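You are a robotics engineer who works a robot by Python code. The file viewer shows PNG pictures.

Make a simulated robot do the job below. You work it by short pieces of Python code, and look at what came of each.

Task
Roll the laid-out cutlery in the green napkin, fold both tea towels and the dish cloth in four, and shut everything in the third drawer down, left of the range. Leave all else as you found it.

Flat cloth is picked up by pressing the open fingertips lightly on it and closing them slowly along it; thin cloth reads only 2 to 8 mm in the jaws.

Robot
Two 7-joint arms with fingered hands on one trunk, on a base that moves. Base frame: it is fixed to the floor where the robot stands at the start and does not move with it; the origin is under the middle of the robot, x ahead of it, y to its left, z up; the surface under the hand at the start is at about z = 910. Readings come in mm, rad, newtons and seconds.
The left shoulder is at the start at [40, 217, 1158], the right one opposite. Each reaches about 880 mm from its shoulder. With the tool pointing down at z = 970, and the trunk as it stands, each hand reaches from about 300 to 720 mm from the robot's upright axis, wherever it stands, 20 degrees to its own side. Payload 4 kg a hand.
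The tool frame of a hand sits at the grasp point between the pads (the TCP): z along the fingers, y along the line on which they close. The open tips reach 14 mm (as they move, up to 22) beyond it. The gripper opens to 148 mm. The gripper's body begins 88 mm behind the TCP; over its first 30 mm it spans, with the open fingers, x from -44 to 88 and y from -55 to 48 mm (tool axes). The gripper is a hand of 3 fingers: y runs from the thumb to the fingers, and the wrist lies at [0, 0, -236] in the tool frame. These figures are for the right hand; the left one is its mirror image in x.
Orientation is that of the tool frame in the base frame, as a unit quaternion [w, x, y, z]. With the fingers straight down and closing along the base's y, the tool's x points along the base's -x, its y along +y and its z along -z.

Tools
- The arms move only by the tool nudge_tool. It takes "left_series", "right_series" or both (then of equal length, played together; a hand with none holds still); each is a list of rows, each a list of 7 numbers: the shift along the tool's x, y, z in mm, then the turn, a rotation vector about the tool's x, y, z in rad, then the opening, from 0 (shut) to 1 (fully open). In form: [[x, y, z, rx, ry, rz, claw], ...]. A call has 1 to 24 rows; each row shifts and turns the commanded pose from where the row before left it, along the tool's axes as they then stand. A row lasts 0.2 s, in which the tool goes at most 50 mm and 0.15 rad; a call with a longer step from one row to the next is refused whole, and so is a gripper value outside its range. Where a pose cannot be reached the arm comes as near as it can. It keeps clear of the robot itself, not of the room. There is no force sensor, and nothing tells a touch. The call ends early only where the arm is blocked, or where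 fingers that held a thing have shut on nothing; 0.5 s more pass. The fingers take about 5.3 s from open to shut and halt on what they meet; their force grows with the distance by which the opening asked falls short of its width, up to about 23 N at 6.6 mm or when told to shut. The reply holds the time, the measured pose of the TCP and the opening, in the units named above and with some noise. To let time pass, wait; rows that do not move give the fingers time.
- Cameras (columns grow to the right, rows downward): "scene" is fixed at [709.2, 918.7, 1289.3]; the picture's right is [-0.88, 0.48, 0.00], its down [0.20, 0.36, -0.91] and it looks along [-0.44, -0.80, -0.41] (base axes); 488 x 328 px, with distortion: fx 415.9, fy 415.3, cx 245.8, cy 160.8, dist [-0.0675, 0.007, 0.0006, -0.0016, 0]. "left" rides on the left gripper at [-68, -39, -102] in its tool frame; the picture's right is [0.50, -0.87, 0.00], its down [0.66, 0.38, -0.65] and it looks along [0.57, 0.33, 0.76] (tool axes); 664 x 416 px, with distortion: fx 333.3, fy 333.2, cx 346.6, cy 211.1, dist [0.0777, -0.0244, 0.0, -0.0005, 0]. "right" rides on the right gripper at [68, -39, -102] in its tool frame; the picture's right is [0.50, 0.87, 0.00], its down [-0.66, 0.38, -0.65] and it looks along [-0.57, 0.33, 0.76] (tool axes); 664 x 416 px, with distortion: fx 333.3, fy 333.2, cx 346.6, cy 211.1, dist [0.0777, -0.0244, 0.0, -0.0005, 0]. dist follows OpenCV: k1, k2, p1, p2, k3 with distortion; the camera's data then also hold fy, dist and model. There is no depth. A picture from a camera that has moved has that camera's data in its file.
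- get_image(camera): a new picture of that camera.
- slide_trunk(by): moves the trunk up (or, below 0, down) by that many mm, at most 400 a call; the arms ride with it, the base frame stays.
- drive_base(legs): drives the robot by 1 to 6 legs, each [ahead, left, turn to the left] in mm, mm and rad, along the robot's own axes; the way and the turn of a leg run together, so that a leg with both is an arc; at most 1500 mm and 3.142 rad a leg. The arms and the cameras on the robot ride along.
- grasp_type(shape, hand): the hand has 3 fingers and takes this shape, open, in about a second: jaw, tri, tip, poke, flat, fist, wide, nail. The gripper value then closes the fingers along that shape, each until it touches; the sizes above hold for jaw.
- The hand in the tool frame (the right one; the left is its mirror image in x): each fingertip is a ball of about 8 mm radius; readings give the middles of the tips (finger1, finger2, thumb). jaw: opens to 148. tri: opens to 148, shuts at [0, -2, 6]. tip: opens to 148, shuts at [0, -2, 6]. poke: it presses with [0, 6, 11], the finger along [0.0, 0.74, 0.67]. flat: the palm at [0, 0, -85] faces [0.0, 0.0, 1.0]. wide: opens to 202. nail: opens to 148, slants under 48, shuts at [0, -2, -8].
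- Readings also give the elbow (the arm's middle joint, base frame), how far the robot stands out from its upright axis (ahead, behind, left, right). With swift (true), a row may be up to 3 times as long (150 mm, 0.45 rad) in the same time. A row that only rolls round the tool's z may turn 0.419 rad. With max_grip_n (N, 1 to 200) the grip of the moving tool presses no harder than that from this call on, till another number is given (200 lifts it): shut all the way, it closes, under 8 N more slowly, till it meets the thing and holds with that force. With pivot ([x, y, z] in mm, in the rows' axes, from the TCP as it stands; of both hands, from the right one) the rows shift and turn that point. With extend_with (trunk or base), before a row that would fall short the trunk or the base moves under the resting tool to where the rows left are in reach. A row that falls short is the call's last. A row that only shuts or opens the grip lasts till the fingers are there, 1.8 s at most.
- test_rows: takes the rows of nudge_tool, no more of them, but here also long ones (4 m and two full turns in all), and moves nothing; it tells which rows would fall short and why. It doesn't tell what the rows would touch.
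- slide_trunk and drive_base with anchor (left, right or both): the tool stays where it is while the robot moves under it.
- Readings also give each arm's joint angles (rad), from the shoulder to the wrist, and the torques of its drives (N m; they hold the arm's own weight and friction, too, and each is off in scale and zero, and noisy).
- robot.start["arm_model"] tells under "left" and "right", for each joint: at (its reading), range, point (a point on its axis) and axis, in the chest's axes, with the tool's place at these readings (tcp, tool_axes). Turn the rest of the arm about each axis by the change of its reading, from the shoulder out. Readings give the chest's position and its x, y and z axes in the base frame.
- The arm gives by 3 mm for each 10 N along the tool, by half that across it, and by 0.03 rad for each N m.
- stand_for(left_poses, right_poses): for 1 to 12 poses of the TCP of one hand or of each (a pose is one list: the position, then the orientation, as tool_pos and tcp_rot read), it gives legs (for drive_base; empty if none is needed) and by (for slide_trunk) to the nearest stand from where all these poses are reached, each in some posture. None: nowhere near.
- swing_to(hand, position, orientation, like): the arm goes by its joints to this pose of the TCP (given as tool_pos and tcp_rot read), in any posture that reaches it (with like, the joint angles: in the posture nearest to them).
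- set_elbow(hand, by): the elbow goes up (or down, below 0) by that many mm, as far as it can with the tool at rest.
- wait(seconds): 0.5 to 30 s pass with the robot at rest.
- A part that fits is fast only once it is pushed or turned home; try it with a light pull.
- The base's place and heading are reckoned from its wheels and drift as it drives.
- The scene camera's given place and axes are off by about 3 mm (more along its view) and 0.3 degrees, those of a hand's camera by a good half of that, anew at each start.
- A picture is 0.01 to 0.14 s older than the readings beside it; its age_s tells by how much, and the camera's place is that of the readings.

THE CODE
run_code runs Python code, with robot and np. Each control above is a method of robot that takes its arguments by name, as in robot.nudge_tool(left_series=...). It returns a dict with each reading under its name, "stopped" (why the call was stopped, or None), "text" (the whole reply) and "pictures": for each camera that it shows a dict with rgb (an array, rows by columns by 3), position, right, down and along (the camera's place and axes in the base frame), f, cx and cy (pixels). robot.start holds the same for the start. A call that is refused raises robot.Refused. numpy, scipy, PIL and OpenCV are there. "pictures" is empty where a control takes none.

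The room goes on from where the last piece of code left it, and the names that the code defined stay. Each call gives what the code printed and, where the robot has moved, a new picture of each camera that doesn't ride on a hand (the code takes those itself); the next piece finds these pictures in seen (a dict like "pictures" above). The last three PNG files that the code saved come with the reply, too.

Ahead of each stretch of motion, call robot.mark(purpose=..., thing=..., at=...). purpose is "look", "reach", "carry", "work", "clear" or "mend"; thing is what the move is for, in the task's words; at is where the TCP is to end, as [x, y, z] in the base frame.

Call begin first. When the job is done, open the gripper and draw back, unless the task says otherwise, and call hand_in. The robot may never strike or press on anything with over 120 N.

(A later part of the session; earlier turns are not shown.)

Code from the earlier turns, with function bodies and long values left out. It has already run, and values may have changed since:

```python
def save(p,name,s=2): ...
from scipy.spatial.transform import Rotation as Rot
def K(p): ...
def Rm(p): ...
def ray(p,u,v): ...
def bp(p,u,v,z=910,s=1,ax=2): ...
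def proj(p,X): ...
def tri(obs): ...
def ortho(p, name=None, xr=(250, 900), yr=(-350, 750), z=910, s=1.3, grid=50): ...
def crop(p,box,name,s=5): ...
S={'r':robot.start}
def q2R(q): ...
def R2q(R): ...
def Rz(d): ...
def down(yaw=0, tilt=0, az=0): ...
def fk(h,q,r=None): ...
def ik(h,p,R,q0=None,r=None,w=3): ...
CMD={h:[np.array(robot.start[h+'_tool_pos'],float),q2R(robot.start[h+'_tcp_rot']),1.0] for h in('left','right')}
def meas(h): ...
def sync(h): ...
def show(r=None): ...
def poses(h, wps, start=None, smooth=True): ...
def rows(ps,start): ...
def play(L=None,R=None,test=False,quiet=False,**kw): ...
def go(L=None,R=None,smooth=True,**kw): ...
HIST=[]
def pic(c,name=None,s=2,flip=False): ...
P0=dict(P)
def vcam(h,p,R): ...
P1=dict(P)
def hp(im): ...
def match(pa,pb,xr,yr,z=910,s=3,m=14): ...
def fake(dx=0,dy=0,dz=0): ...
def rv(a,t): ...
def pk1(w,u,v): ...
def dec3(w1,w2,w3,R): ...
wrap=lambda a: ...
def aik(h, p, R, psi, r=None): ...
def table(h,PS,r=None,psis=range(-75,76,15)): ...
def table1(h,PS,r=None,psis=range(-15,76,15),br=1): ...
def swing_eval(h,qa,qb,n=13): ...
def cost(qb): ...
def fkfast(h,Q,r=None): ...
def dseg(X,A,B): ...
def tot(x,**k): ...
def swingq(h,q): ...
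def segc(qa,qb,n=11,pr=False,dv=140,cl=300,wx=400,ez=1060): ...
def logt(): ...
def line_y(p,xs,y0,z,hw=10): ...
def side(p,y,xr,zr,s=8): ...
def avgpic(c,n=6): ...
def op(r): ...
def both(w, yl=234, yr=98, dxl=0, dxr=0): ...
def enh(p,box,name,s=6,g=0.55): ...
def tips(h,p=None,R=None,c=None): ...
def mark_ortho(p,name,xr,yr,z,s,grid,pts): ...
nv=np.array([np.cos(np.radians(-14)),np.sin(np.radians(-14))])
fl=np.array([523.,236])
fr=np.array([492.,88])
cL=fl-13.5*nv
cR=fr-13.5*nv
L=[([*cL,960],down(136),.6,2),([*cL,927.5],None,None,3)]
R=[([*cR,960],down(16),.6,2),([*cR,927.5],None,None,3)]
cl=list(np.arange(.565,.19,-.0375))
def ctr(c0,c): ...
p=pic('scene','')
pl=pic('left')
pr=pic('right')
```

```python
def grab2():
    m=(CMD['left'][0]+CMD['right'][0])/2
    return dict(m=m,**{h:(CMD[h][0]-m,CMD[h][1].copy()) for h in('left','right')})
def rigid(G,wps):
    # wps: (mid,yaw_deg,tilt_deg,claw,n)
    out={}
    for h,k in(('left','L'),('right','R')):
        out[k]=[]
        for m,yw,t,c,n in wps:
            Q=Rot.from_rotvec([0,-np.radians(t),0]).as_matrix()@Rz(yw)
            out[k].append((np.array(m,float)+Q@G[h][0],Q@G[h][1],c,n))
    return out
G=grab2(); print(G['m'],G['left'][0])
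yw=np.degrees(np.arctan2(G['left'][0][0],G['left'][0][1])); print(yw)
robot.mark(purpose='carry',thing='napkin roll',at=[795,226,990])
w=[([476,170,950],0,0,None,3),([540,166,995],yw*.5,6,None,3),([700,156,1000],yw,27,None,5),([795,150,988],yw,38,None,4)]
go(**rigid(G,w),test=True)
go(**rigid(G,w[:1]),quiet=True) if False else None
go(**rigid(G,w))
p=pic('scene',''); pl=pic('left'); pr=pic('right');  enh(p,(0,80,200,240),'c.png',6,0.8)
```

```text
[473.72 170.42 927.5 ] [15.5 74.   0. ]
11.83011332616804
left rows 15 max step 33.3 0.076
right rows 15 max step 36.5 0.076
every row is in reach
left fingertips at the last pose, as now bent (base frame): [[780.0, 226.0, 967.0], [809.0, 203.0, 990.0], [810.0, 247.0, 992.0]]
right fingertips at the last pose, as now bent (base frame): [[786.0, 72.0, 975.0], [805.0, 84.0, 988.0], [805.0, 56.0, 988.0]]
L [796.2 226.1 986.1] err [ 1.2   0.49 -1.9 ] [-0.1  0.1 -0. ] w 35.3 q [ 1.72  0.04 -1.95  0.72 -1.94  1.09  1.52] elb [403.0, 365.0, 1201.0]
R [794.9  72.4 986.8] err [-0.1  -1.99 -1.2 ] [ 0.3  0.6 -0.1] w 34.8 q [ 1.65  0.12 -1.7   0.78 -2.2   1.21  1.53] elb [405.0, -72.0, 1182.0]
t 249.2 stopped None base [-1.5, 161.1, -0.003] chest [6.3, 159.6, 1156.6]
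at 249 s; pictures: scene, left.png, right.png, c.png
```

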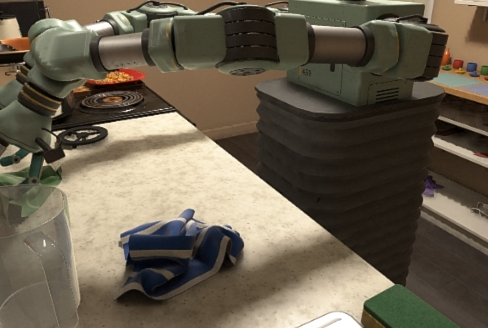

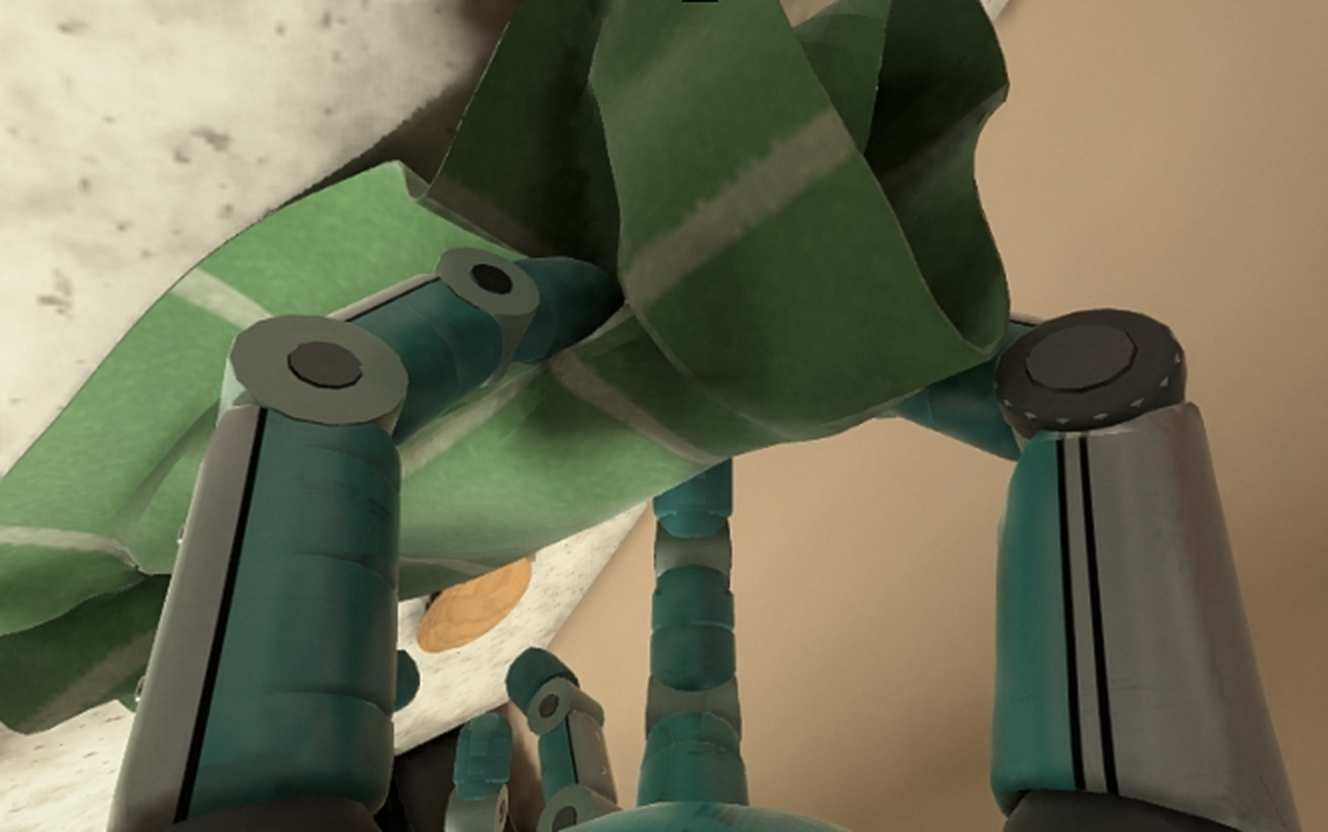

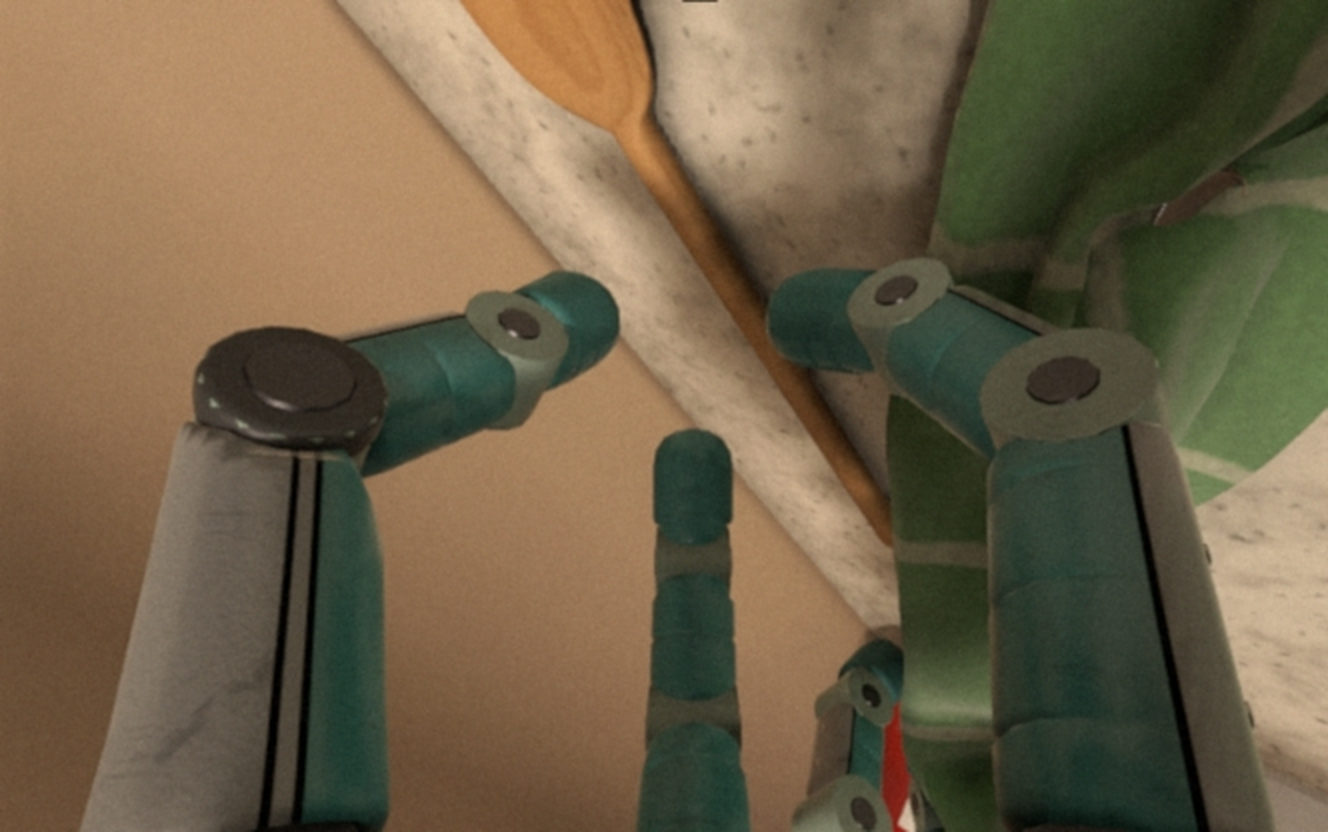

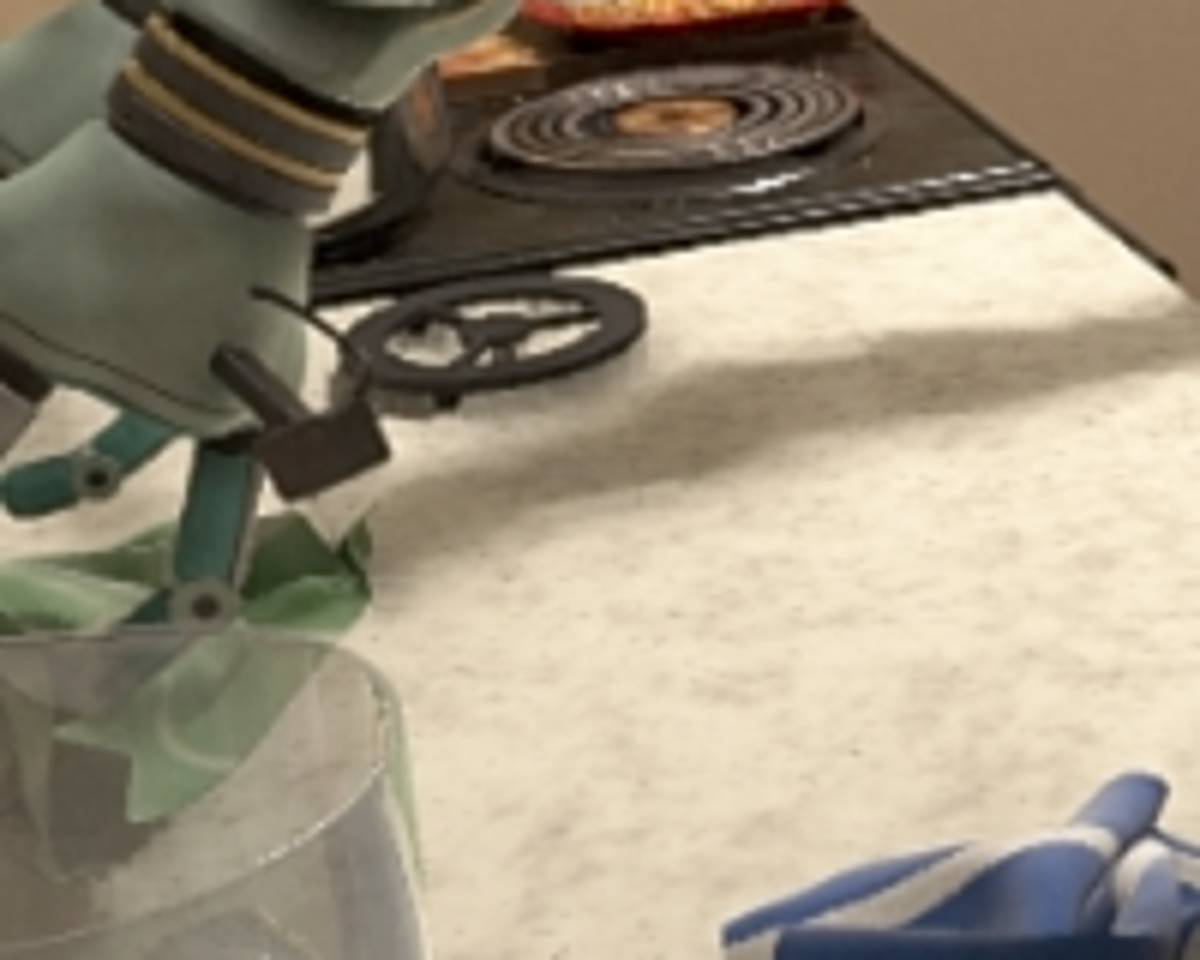

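```python
pr=avgpic('right'); pl=avgpic('left')
enh(pr,(430,0,664,260),'a.png',5,0.6)
ortho(pr,'b.png',xr=(620,900),yr=(-20,340),z=925,s=3,grid=20)
ortho(pl,'c.png',xr=(620,900),yr=(-20,340),z=925,s=3,grid=20)
print(S['r']['right_fingertips'],S['r']['left_fingertips'],CMD['right'][2])
```

```text
[[21.3, 12.9, 5.5], [-22.3, 12.1, 6.4], [0.7, -24.9, 5.1]] [[-21.7, 12.3, 6.6], [21.6, 13.1, 5.9], [0.0, -25.7, 4.1]] 0.22750000000000015
at 249 s; pictures: a.png, b.png, c.png
```

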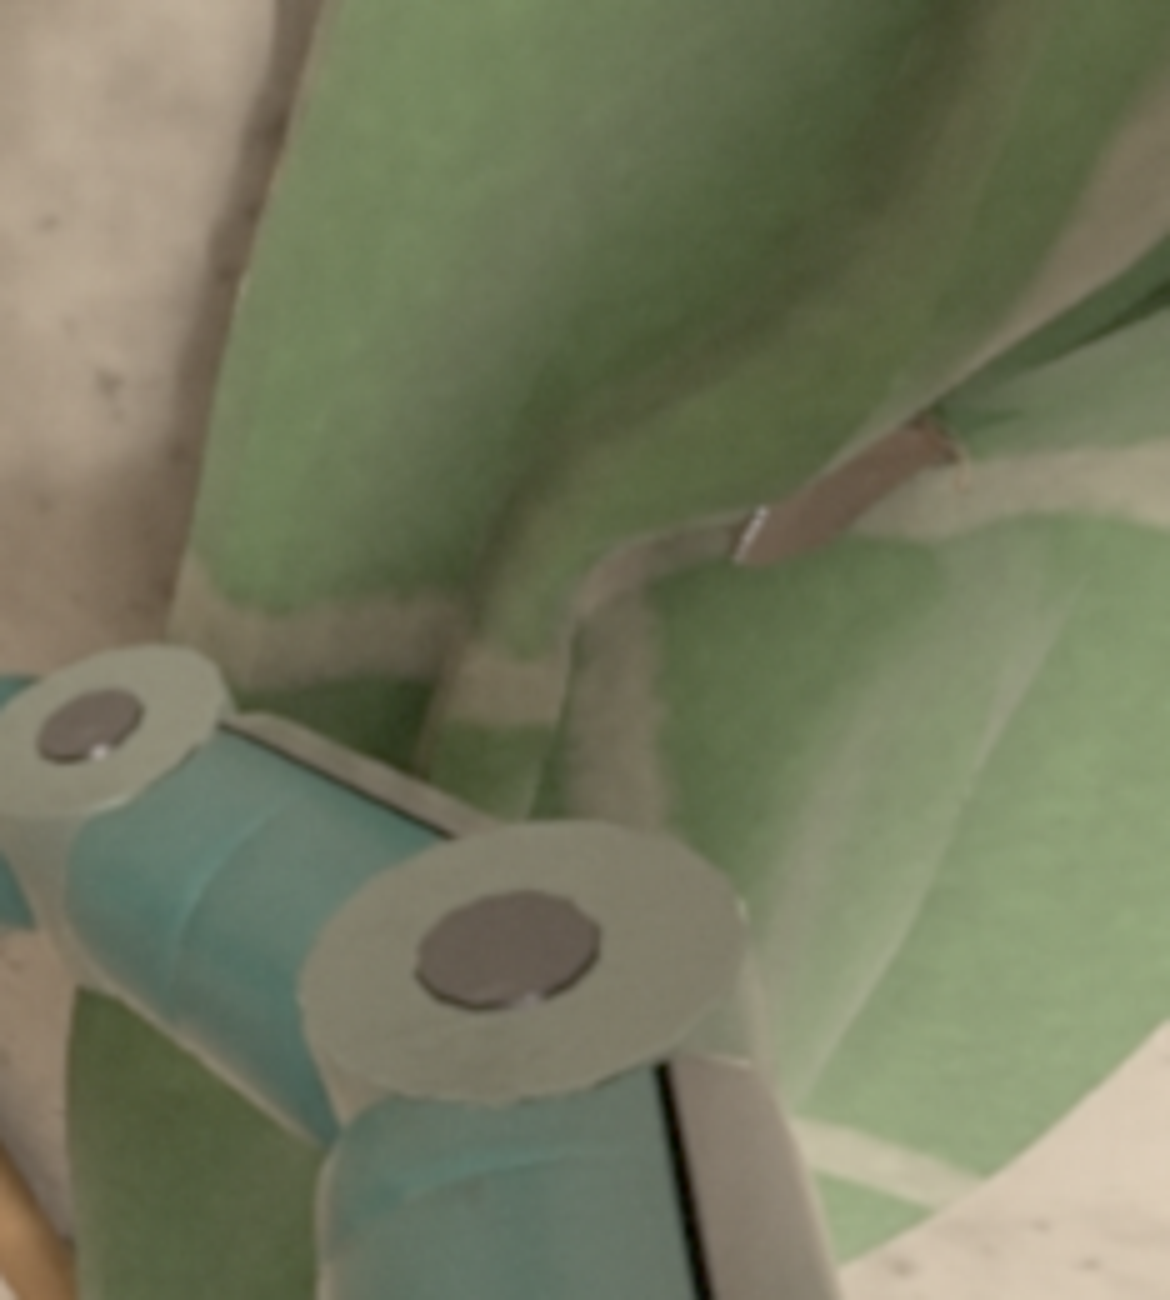

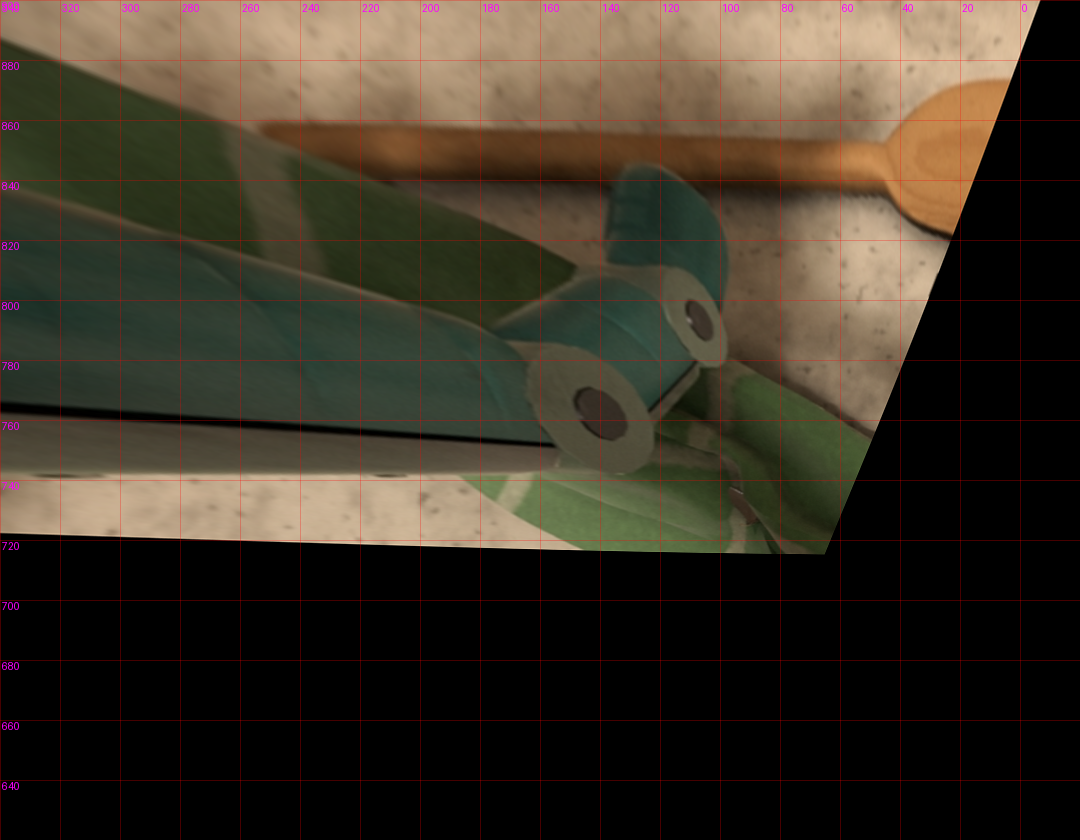

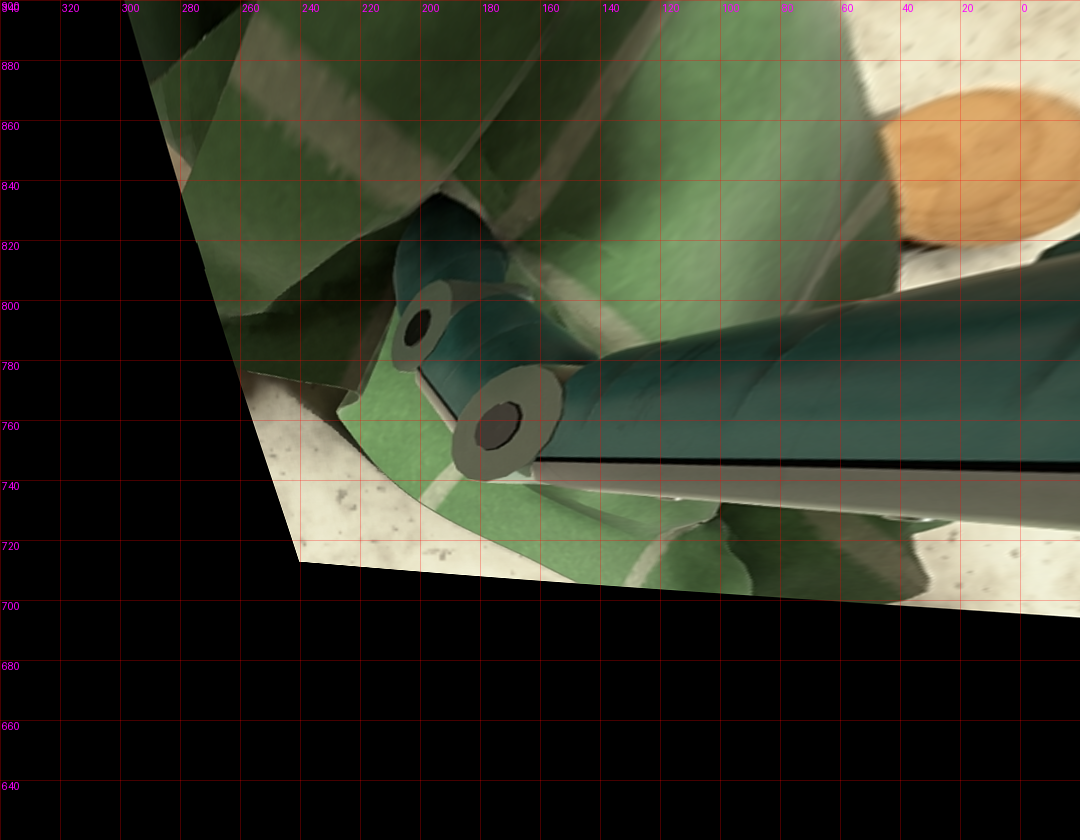

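```python
robot.mark(purpose='mend',thing='napkin roll',at=[742,228,943])
yl=136+yw; yr=16+yw
L=[([775,227,965],down(yl,34,0),None,3),([742,228,943],down(yl,26,0),None,3),([738,228,950],down(yl,24,0),.42,5),([715,228,1000],down(yl,18,0),.5,4)]
R=[([765,70,1000],down(yr,34,0),.3,3),([735,65,1005],down(yr,26,0),.4,3),([715,62,1005],down(yr,20,0),.5,5),(None,None,None,4)]
go(L=L,R=R,test=True)
go(L=L,R=R)
p=pic('scene',''); pl=pic('left'); pr=pic('right');  enh(p,(0,80,200,240),'c.png',6,0.8)
```

```text
left rows 15 max step 18.8 0.047
right rows 15 max step 11.3 0.047
every row is in reach
left fingertips at the last pose, as now bent (base frame): [[694.0, 229.0, 986.0], [729.0, 205.0, 997.0], [730.0, 249.0, 999.0]]
right fingertips at the last pose, as now bent (base frame): [[693.0, 61.0, 990.0], [730.0, 81.0, 1004.0], [728.0, 38.0, 1004.0]]
L [715.4 227.7 999.3] err [ 0.4 -0.3 -0.7] [ 0.2 -0.1 -0. ] w 73.7 q [ 1.82  0.07 -1.96  0.79 -1.76  1.48  1.27] elb [397.0, 374.0, 1236.0]
R [ 714.4   60.  1004.7] err [-0.6 -2.  -0.3] [ 0.3  0.3 -0.3] w 73.2 q [ 1.76  0.2  -1.74  0.92 -2.03  1.57  1.37] elb [398.0, -99.0, 1222.0]
t 252.8 stopped None base [-1.5, 161.1, -0.003] chest [6.0, 159.3, 1156.6]
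at 253 s; pictures: scene, left.png, right.png, c.png
```

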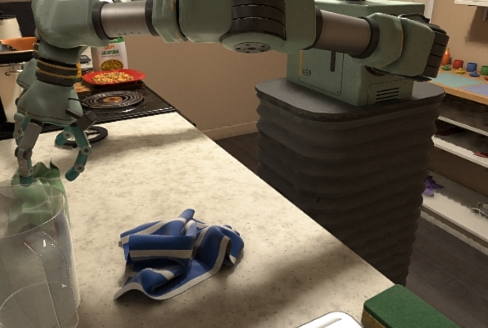

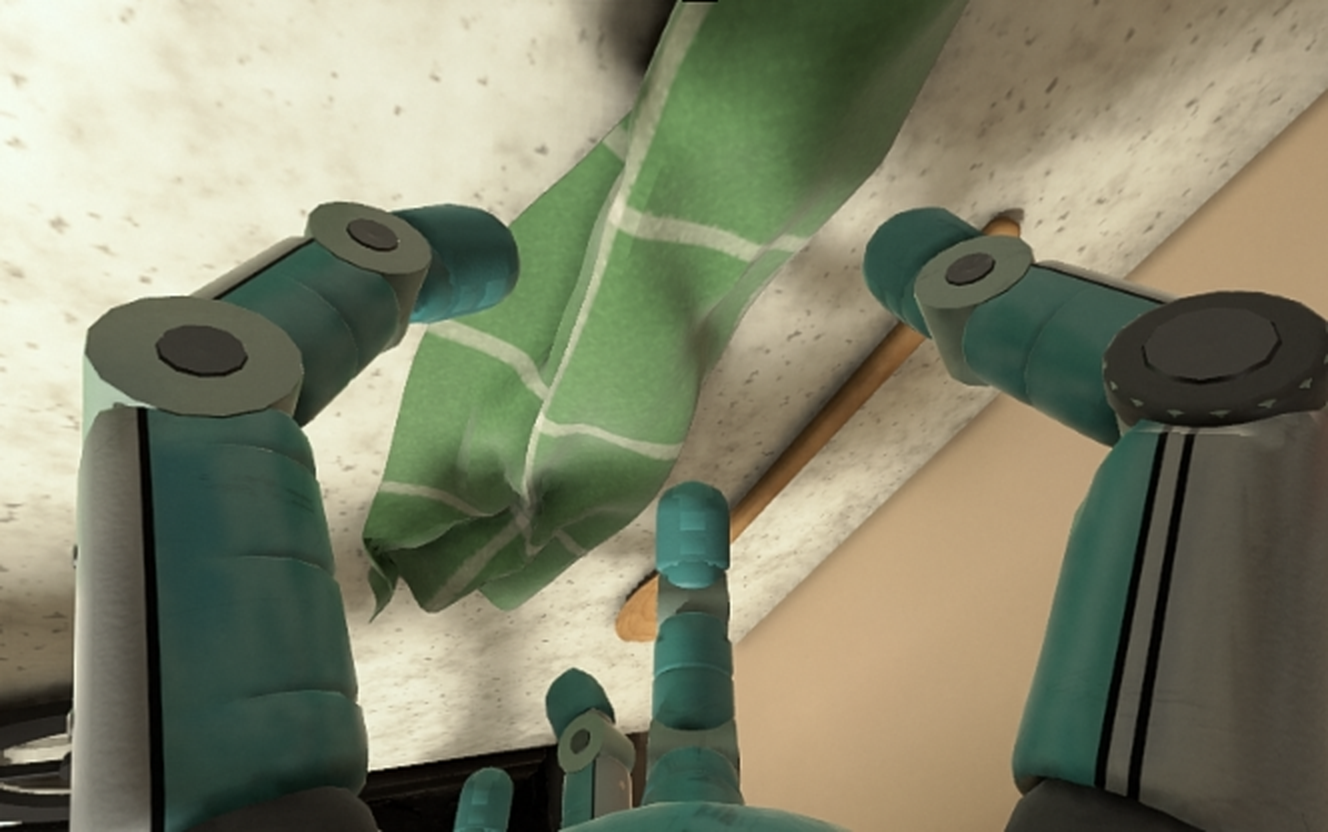

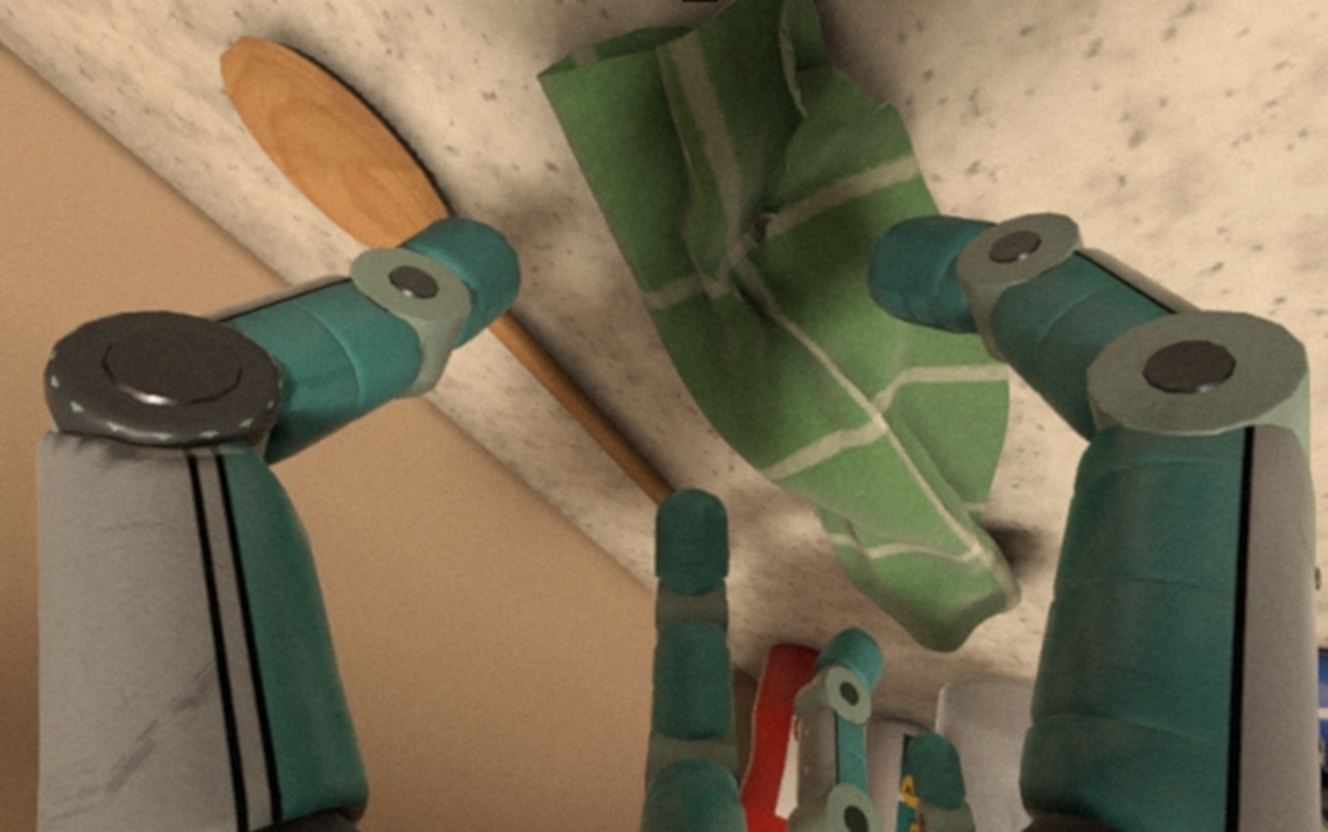

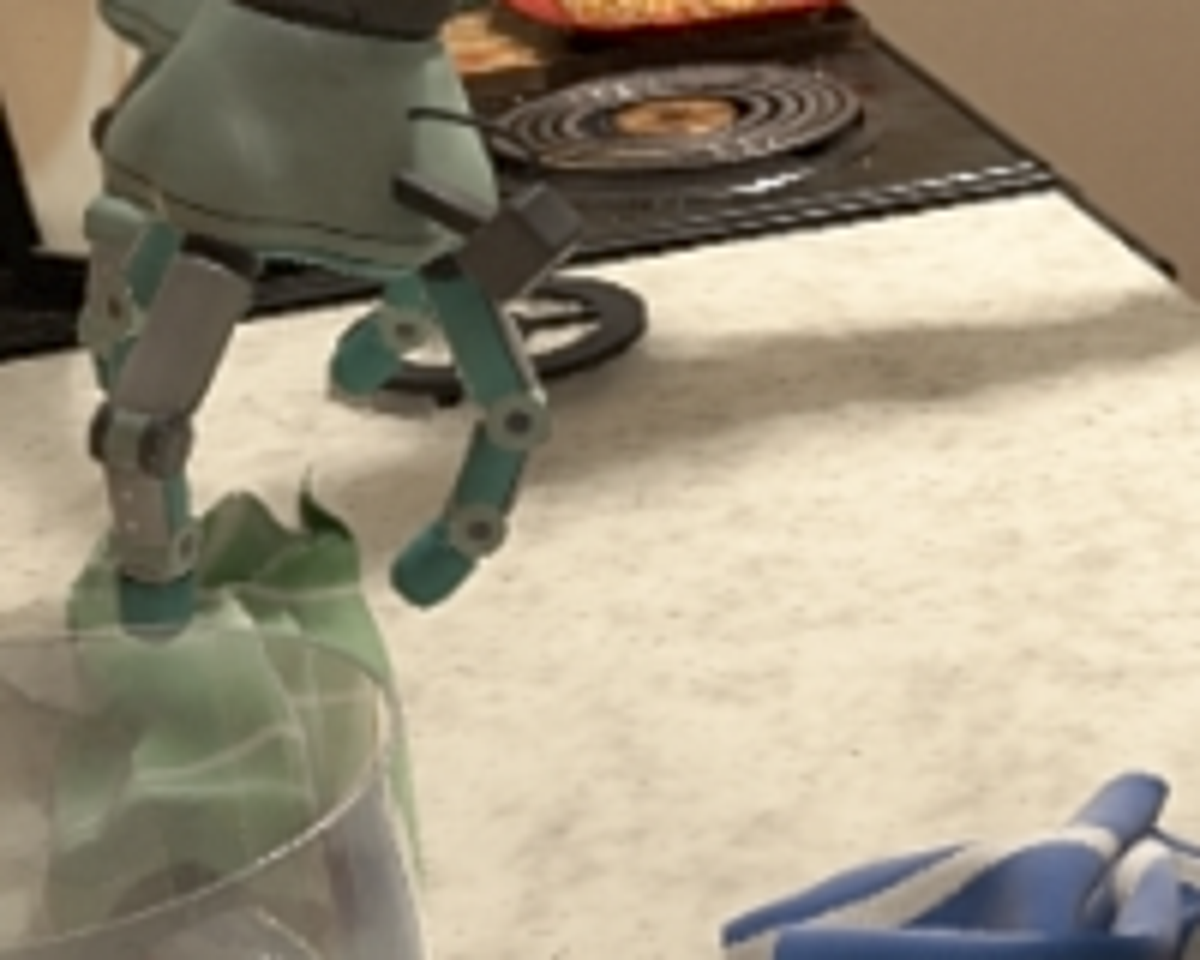

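```python
pr=avgpic('right'); pl=avgpic('left')
enh(pr,(320,40,450,170),'a.png',8,0.6)
enh(pl,(170,200,330,320),'b.png',7,0.6)
ortho(pl,'c.png',xr=(640,860),yr=(-20,340),z=925,s=3,grid=20)
for a,b in [((618,215),(975,555)),((541,425),(880,420)),((680,452),(762,474)),((760,252),(862,550)),((810,243),(828,537)),((425,326),(1005,373)),((380,488),(915,168)),((606,143),(985,508)),((585,555),(648,300))]:
    X,e=tri([(pl,*a,2),(pr,*b,2)]); print(X.round(0),e)
```

```text
[714. 228. 941.] [0.5, 0.5]
[721. 149. 938.] [0.4, 0.4]
[767. 156. 948.] [0.1, 0.1]
[760. 228. 936.] [0.7, 0.7]
[780. 232. 926.] [0.2, 0.2]
[685. 161. 915.] [0.9, 0.9]
[687.  82. 914.] [0.3, 0.3]
[713. 234. 916.] [0.1, 0.1]
[766.  77. 939.] [0.6, 0.6]
at 253 s; pictures: a.png, b.png, c.png
```

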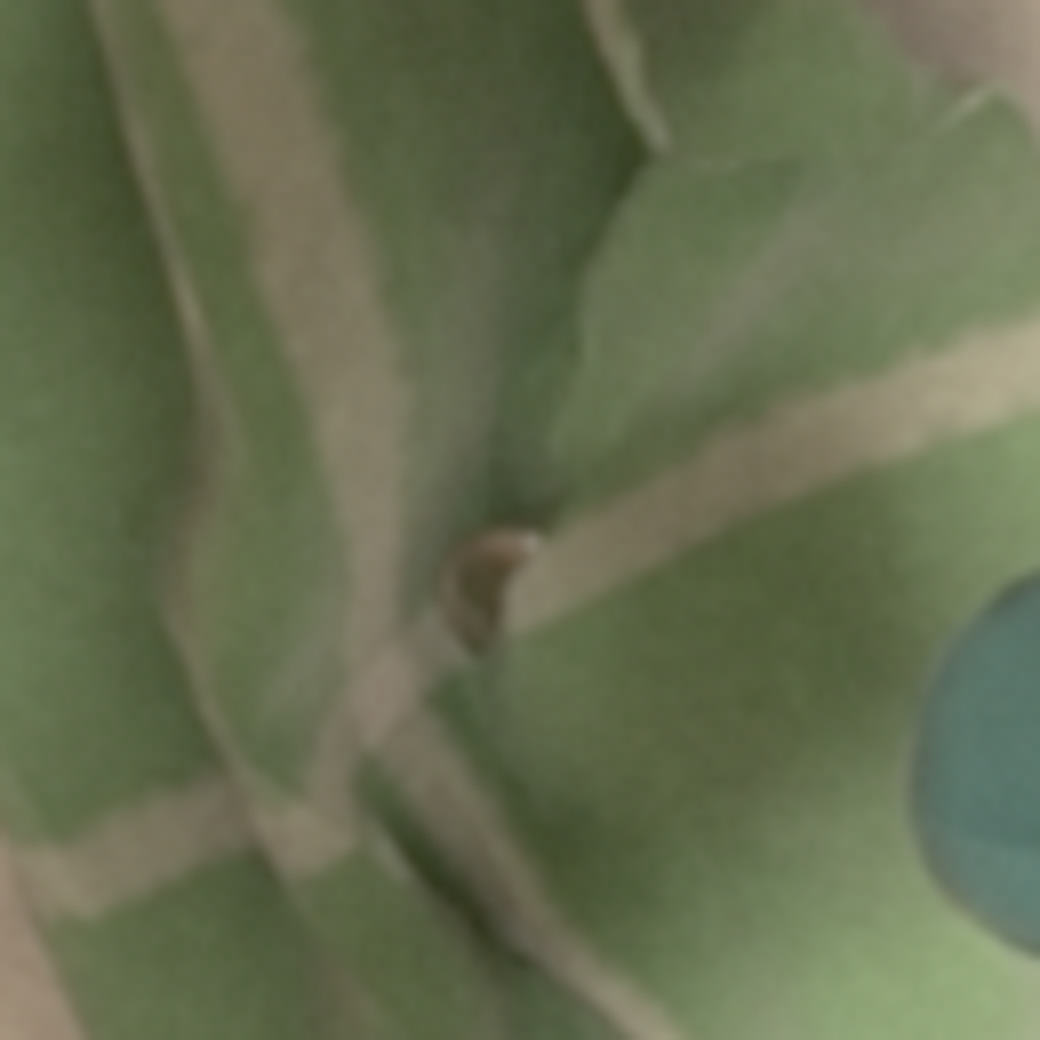

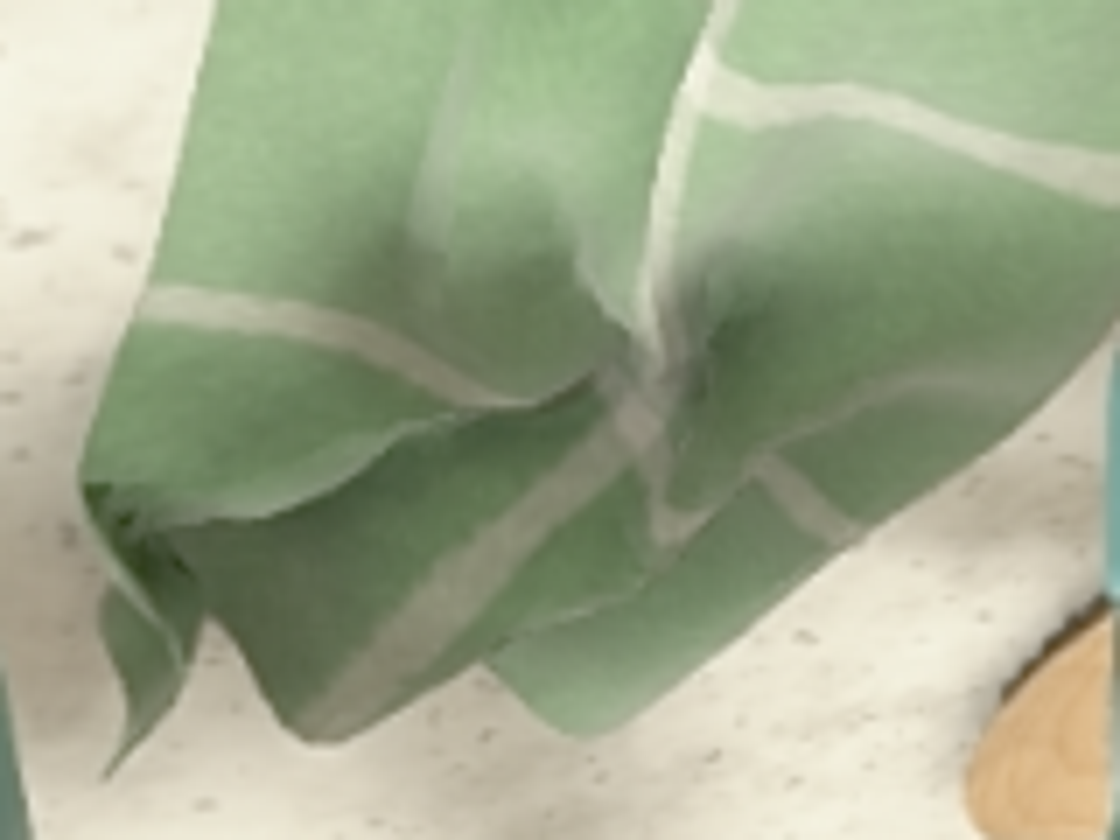

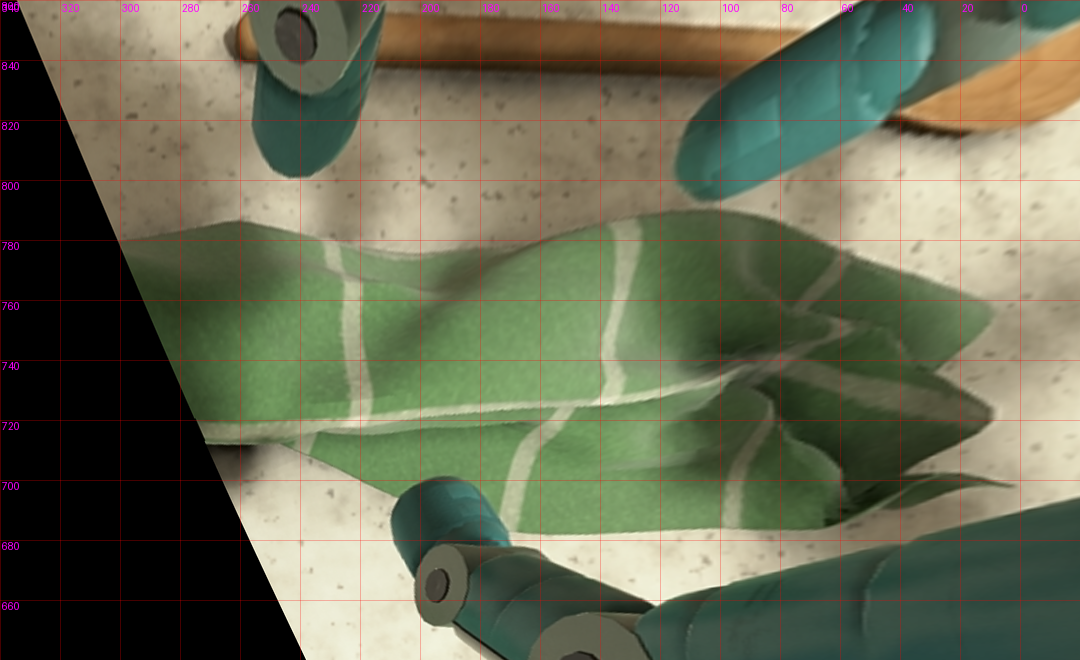

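```python
print({k:v for k,v in S['r'].items() if k not in('pictures','text')}.keys())
print(S['r']['text'])
save(P1['right'],'a.png',2)
print(len(HIST))
```

```text
dict_keys(['stopped', 'time', 'left_tool_pos', 'left_tcp_rot', 'left_grip_width', 'left_shape', 'left_fingertips', 'left_joint angles', 'left_joint torques', 'left_elbow', 'right_tool_pos', 'right_tcp_rot', 'right_grip_width', 'right_shape', 'right_fingertips', 'right_joint angles', 'right_joint torques', 'right_elbow', "left joints allow a turn about the tool's z of", "right joints allow a turn about the tool's z of", 'trunk travel left (down, up)', 'robot x, y, heading', 'stands out', 'chest position', 'chest axes'])
time: 252.8
left_tool_pos: [715.4, 227.7, 999.3]
left_tcp_rot: [-0.045, 0.949, -0.274, 0.151]
left_grip_width: 73.7
left_shape: jaw
left_fingertips: [[-39.1, 21.7, 6.5], [38.8, 22.1, 5.9], [1.1, -45.2, 5.8]]
left_joint angles: [1.819, 0.07, -1.96, 0.785, -1.765, 1.475, 1.272]
left_joint torques: [24.82, 0.65, 5.55, -2.25, -0.25, -0.04, 0.05]
left_elbow: [397.0, 374.0, 1236.0]
right_tool_pos: [714.4, 60.0, 1004.7]
right_tcp_rot: [0.167, -0.234, 0.957, -0.039]
right_grip_width: 73.2
right_shape: jaw
right_fingertips: [[39.1, 22.9, 6.5], [-39.4, 21.8, 6.1], [-0.4, -44.5, 6.7]]
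right_joint angles: [1.763, 0.195, -1.742, 0.918, -2.033, 1.567, 1.367]
right_joint torques: [20.42, 1.42, 4.75, -0.94, -0.44, -0.3, 0.05]
right_elbow: [398.0, -99.0, 1222.0]
left joints allow a turn about the tool's z of: [4.189, -1.745]
right joints allow a turn about the tool's z of: [1.745, -4.363]
trunk travel left (down, up): [-328.0, 178.0]
robot x, y, heading: [-1.5, 161.1, -0.003]
stands out: [760.0, 280.0, 290.0, 330.0]
chest position: [6.0, 159.3, 1156.6]
chest axes: [[1.0, 0.0005, -0.0058], [-0.0005, 1.0, 0.0003], [0.0058, -0.0003, 1.0]]
143
at 253 s; pictures: a.png
```

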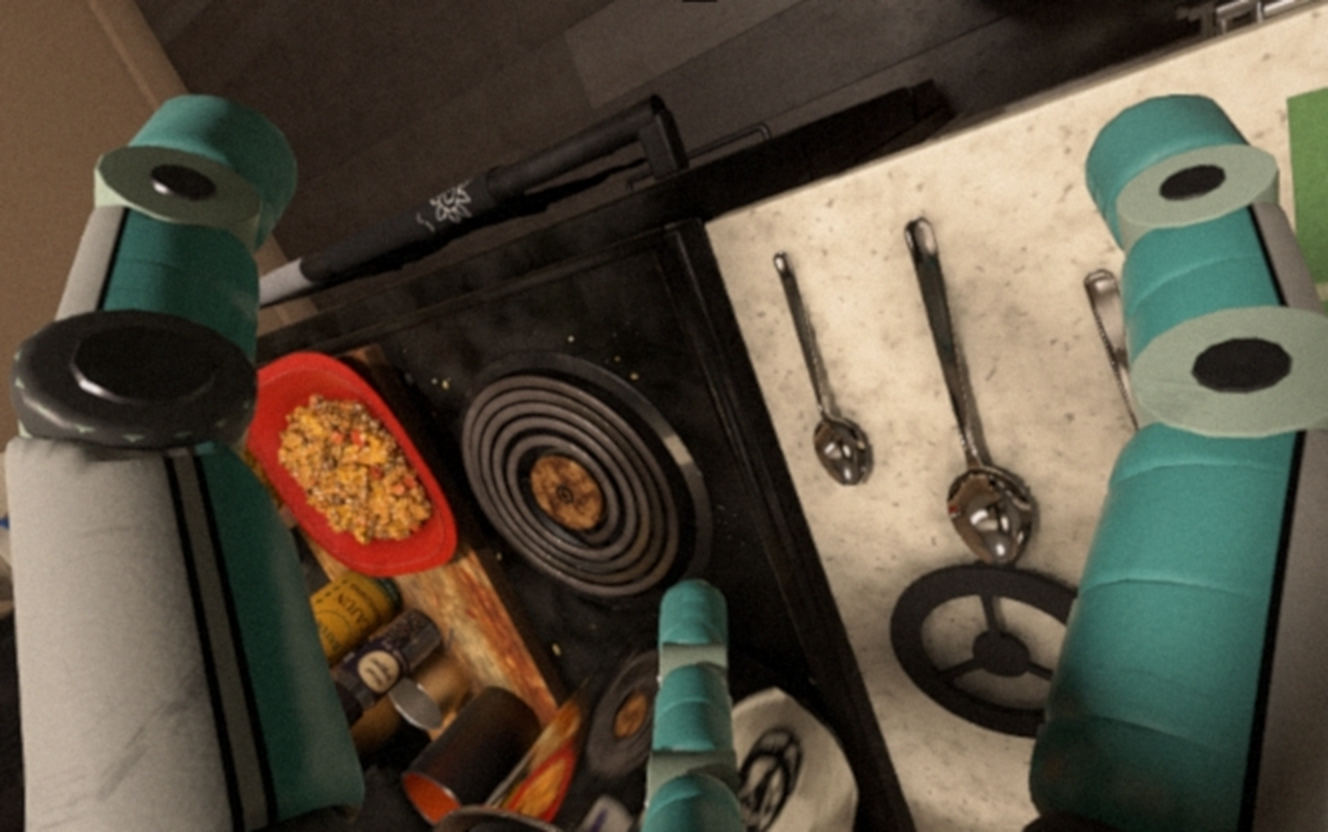

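```python
print(robot.start['text'][:1500] if 'text' in robot.start else robot.start.keys())
print(robot.start.get('stands out'))
res=[]
for i,(c,p) in enumerate(HIST):
    if c=='scene': continue
    o=np.array(p['position'])
    a=np.radians(np.arange(-90,91,10)); n=0
    for by in (0,160):
        X=np.c_[280*np.cos(a),by+280*np.sin(a),np.full(len(a),250)]
        d=(X-o)@np.array(p['along']); uv=proj(p,X)
        t=(912-o[2])/(X[:,2]-o[2]); xc=o[0]+t*(X[:,0]-o[0])
        ok=(d>0)&(uv[:,0]>0)&(uv[:,0]<664)&(uv[:,1]>0)&(uv[:,1]<416)&(xc<325)
        n=max(n,ok.sum())
    if n>2: res.append((i,c,int(n),o.round(0)))
print(res)
for k in P0: print(k,np.round(P0[k]['position']),P0[k]['along'])
save(P0['left'],'a.png',2); save(P0['right'],'b.png',2); save(P1['left'],'c.png',2)
```

```text
time: 0.0
left_tool_pos: [348.0, 489.8, 1071.0]
left_tcp_rot: [0.0, 0.0, 1.0, 0.0]
left_grip_width: 147.8
left_shape: jaw
left_fingertips: [[-71.2, 41.1, 5.8], [70.8, 41.0, 6.2], [0.3, -81.3, 5.5]]
left_joint angles: [1.669, -0.021, 1.161, 1.88, 0.36, 2.501, 1.808]
left_joint torques: [18.44, -0.01, -9.2, -0.21, -0.09, 0.11, 0.14]
left_elbow: [403.0, 236.0, 1206.0]
right_tool_pos: [380.7, 45.9, 1138.3]
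right_tcp_rot: [0.0, 0.0, 1.0, 0.0]
right_grip_width: 147.8
right_shape: jaw
right_fingertips: [[71.0, 40.6, 6.3], [-71.0, 41.4, 6.5], [-0.5, -81.4, 6.1]]
right_joint angles: [2.049, 0.12, -1.44, 1.686, -1.785, 2.08, 2.491]
right_joint torques: [15.08, 2.53, 5.9, -2.14, -0.2, 0.0, -0.05]
right_elbow: [363.0, -231.0, 1330.0]
trunk travel left (down, up): [-329.0, 177.0]
robot x, y, heading: [-4.6, -1.8, -0.002]
stands out: [470.0, 280.0, 540.0, 290.0]
chest position: [5.2, 1.4, 1157.4]
chest axes: [[1.0, 0.0, -0.0045], [0.0, 1.0, -0.0012], [0.0045, 0.0012, 1.0]]
[470.0, 280.0, 540.0, 290.0]
[(4, 'left', 6, array([ 419.,  439., 1213.])), (25, 'left', 6, array([ 418.,  440., 1213.])), (29, 'left', 6, array([ 419.,  441., 1212.])), (32, 'left', 6, array([ 418.,  440., 1213.])), (43, 'left', 6, array([ 418.,  441., 1212.])), (46, 'left', 6, array([ 418.,  439., 1213.])), (57, 'left', 6, array([ 418.,  441., 1212.])), (85, 'right', 3, array([ 364.,  -21., 1025.]))]
scene [ 709.  919. 1289.] [-0.44 -0.8  -0.41]
left [ 416.  452. 1174.] [-0.57  0.33 -0.76]
right [ 313.    7. 1241.] [ 0.57  0.33 -0.76]
at 253 s; pictures: a.png, b.png, c.png
```

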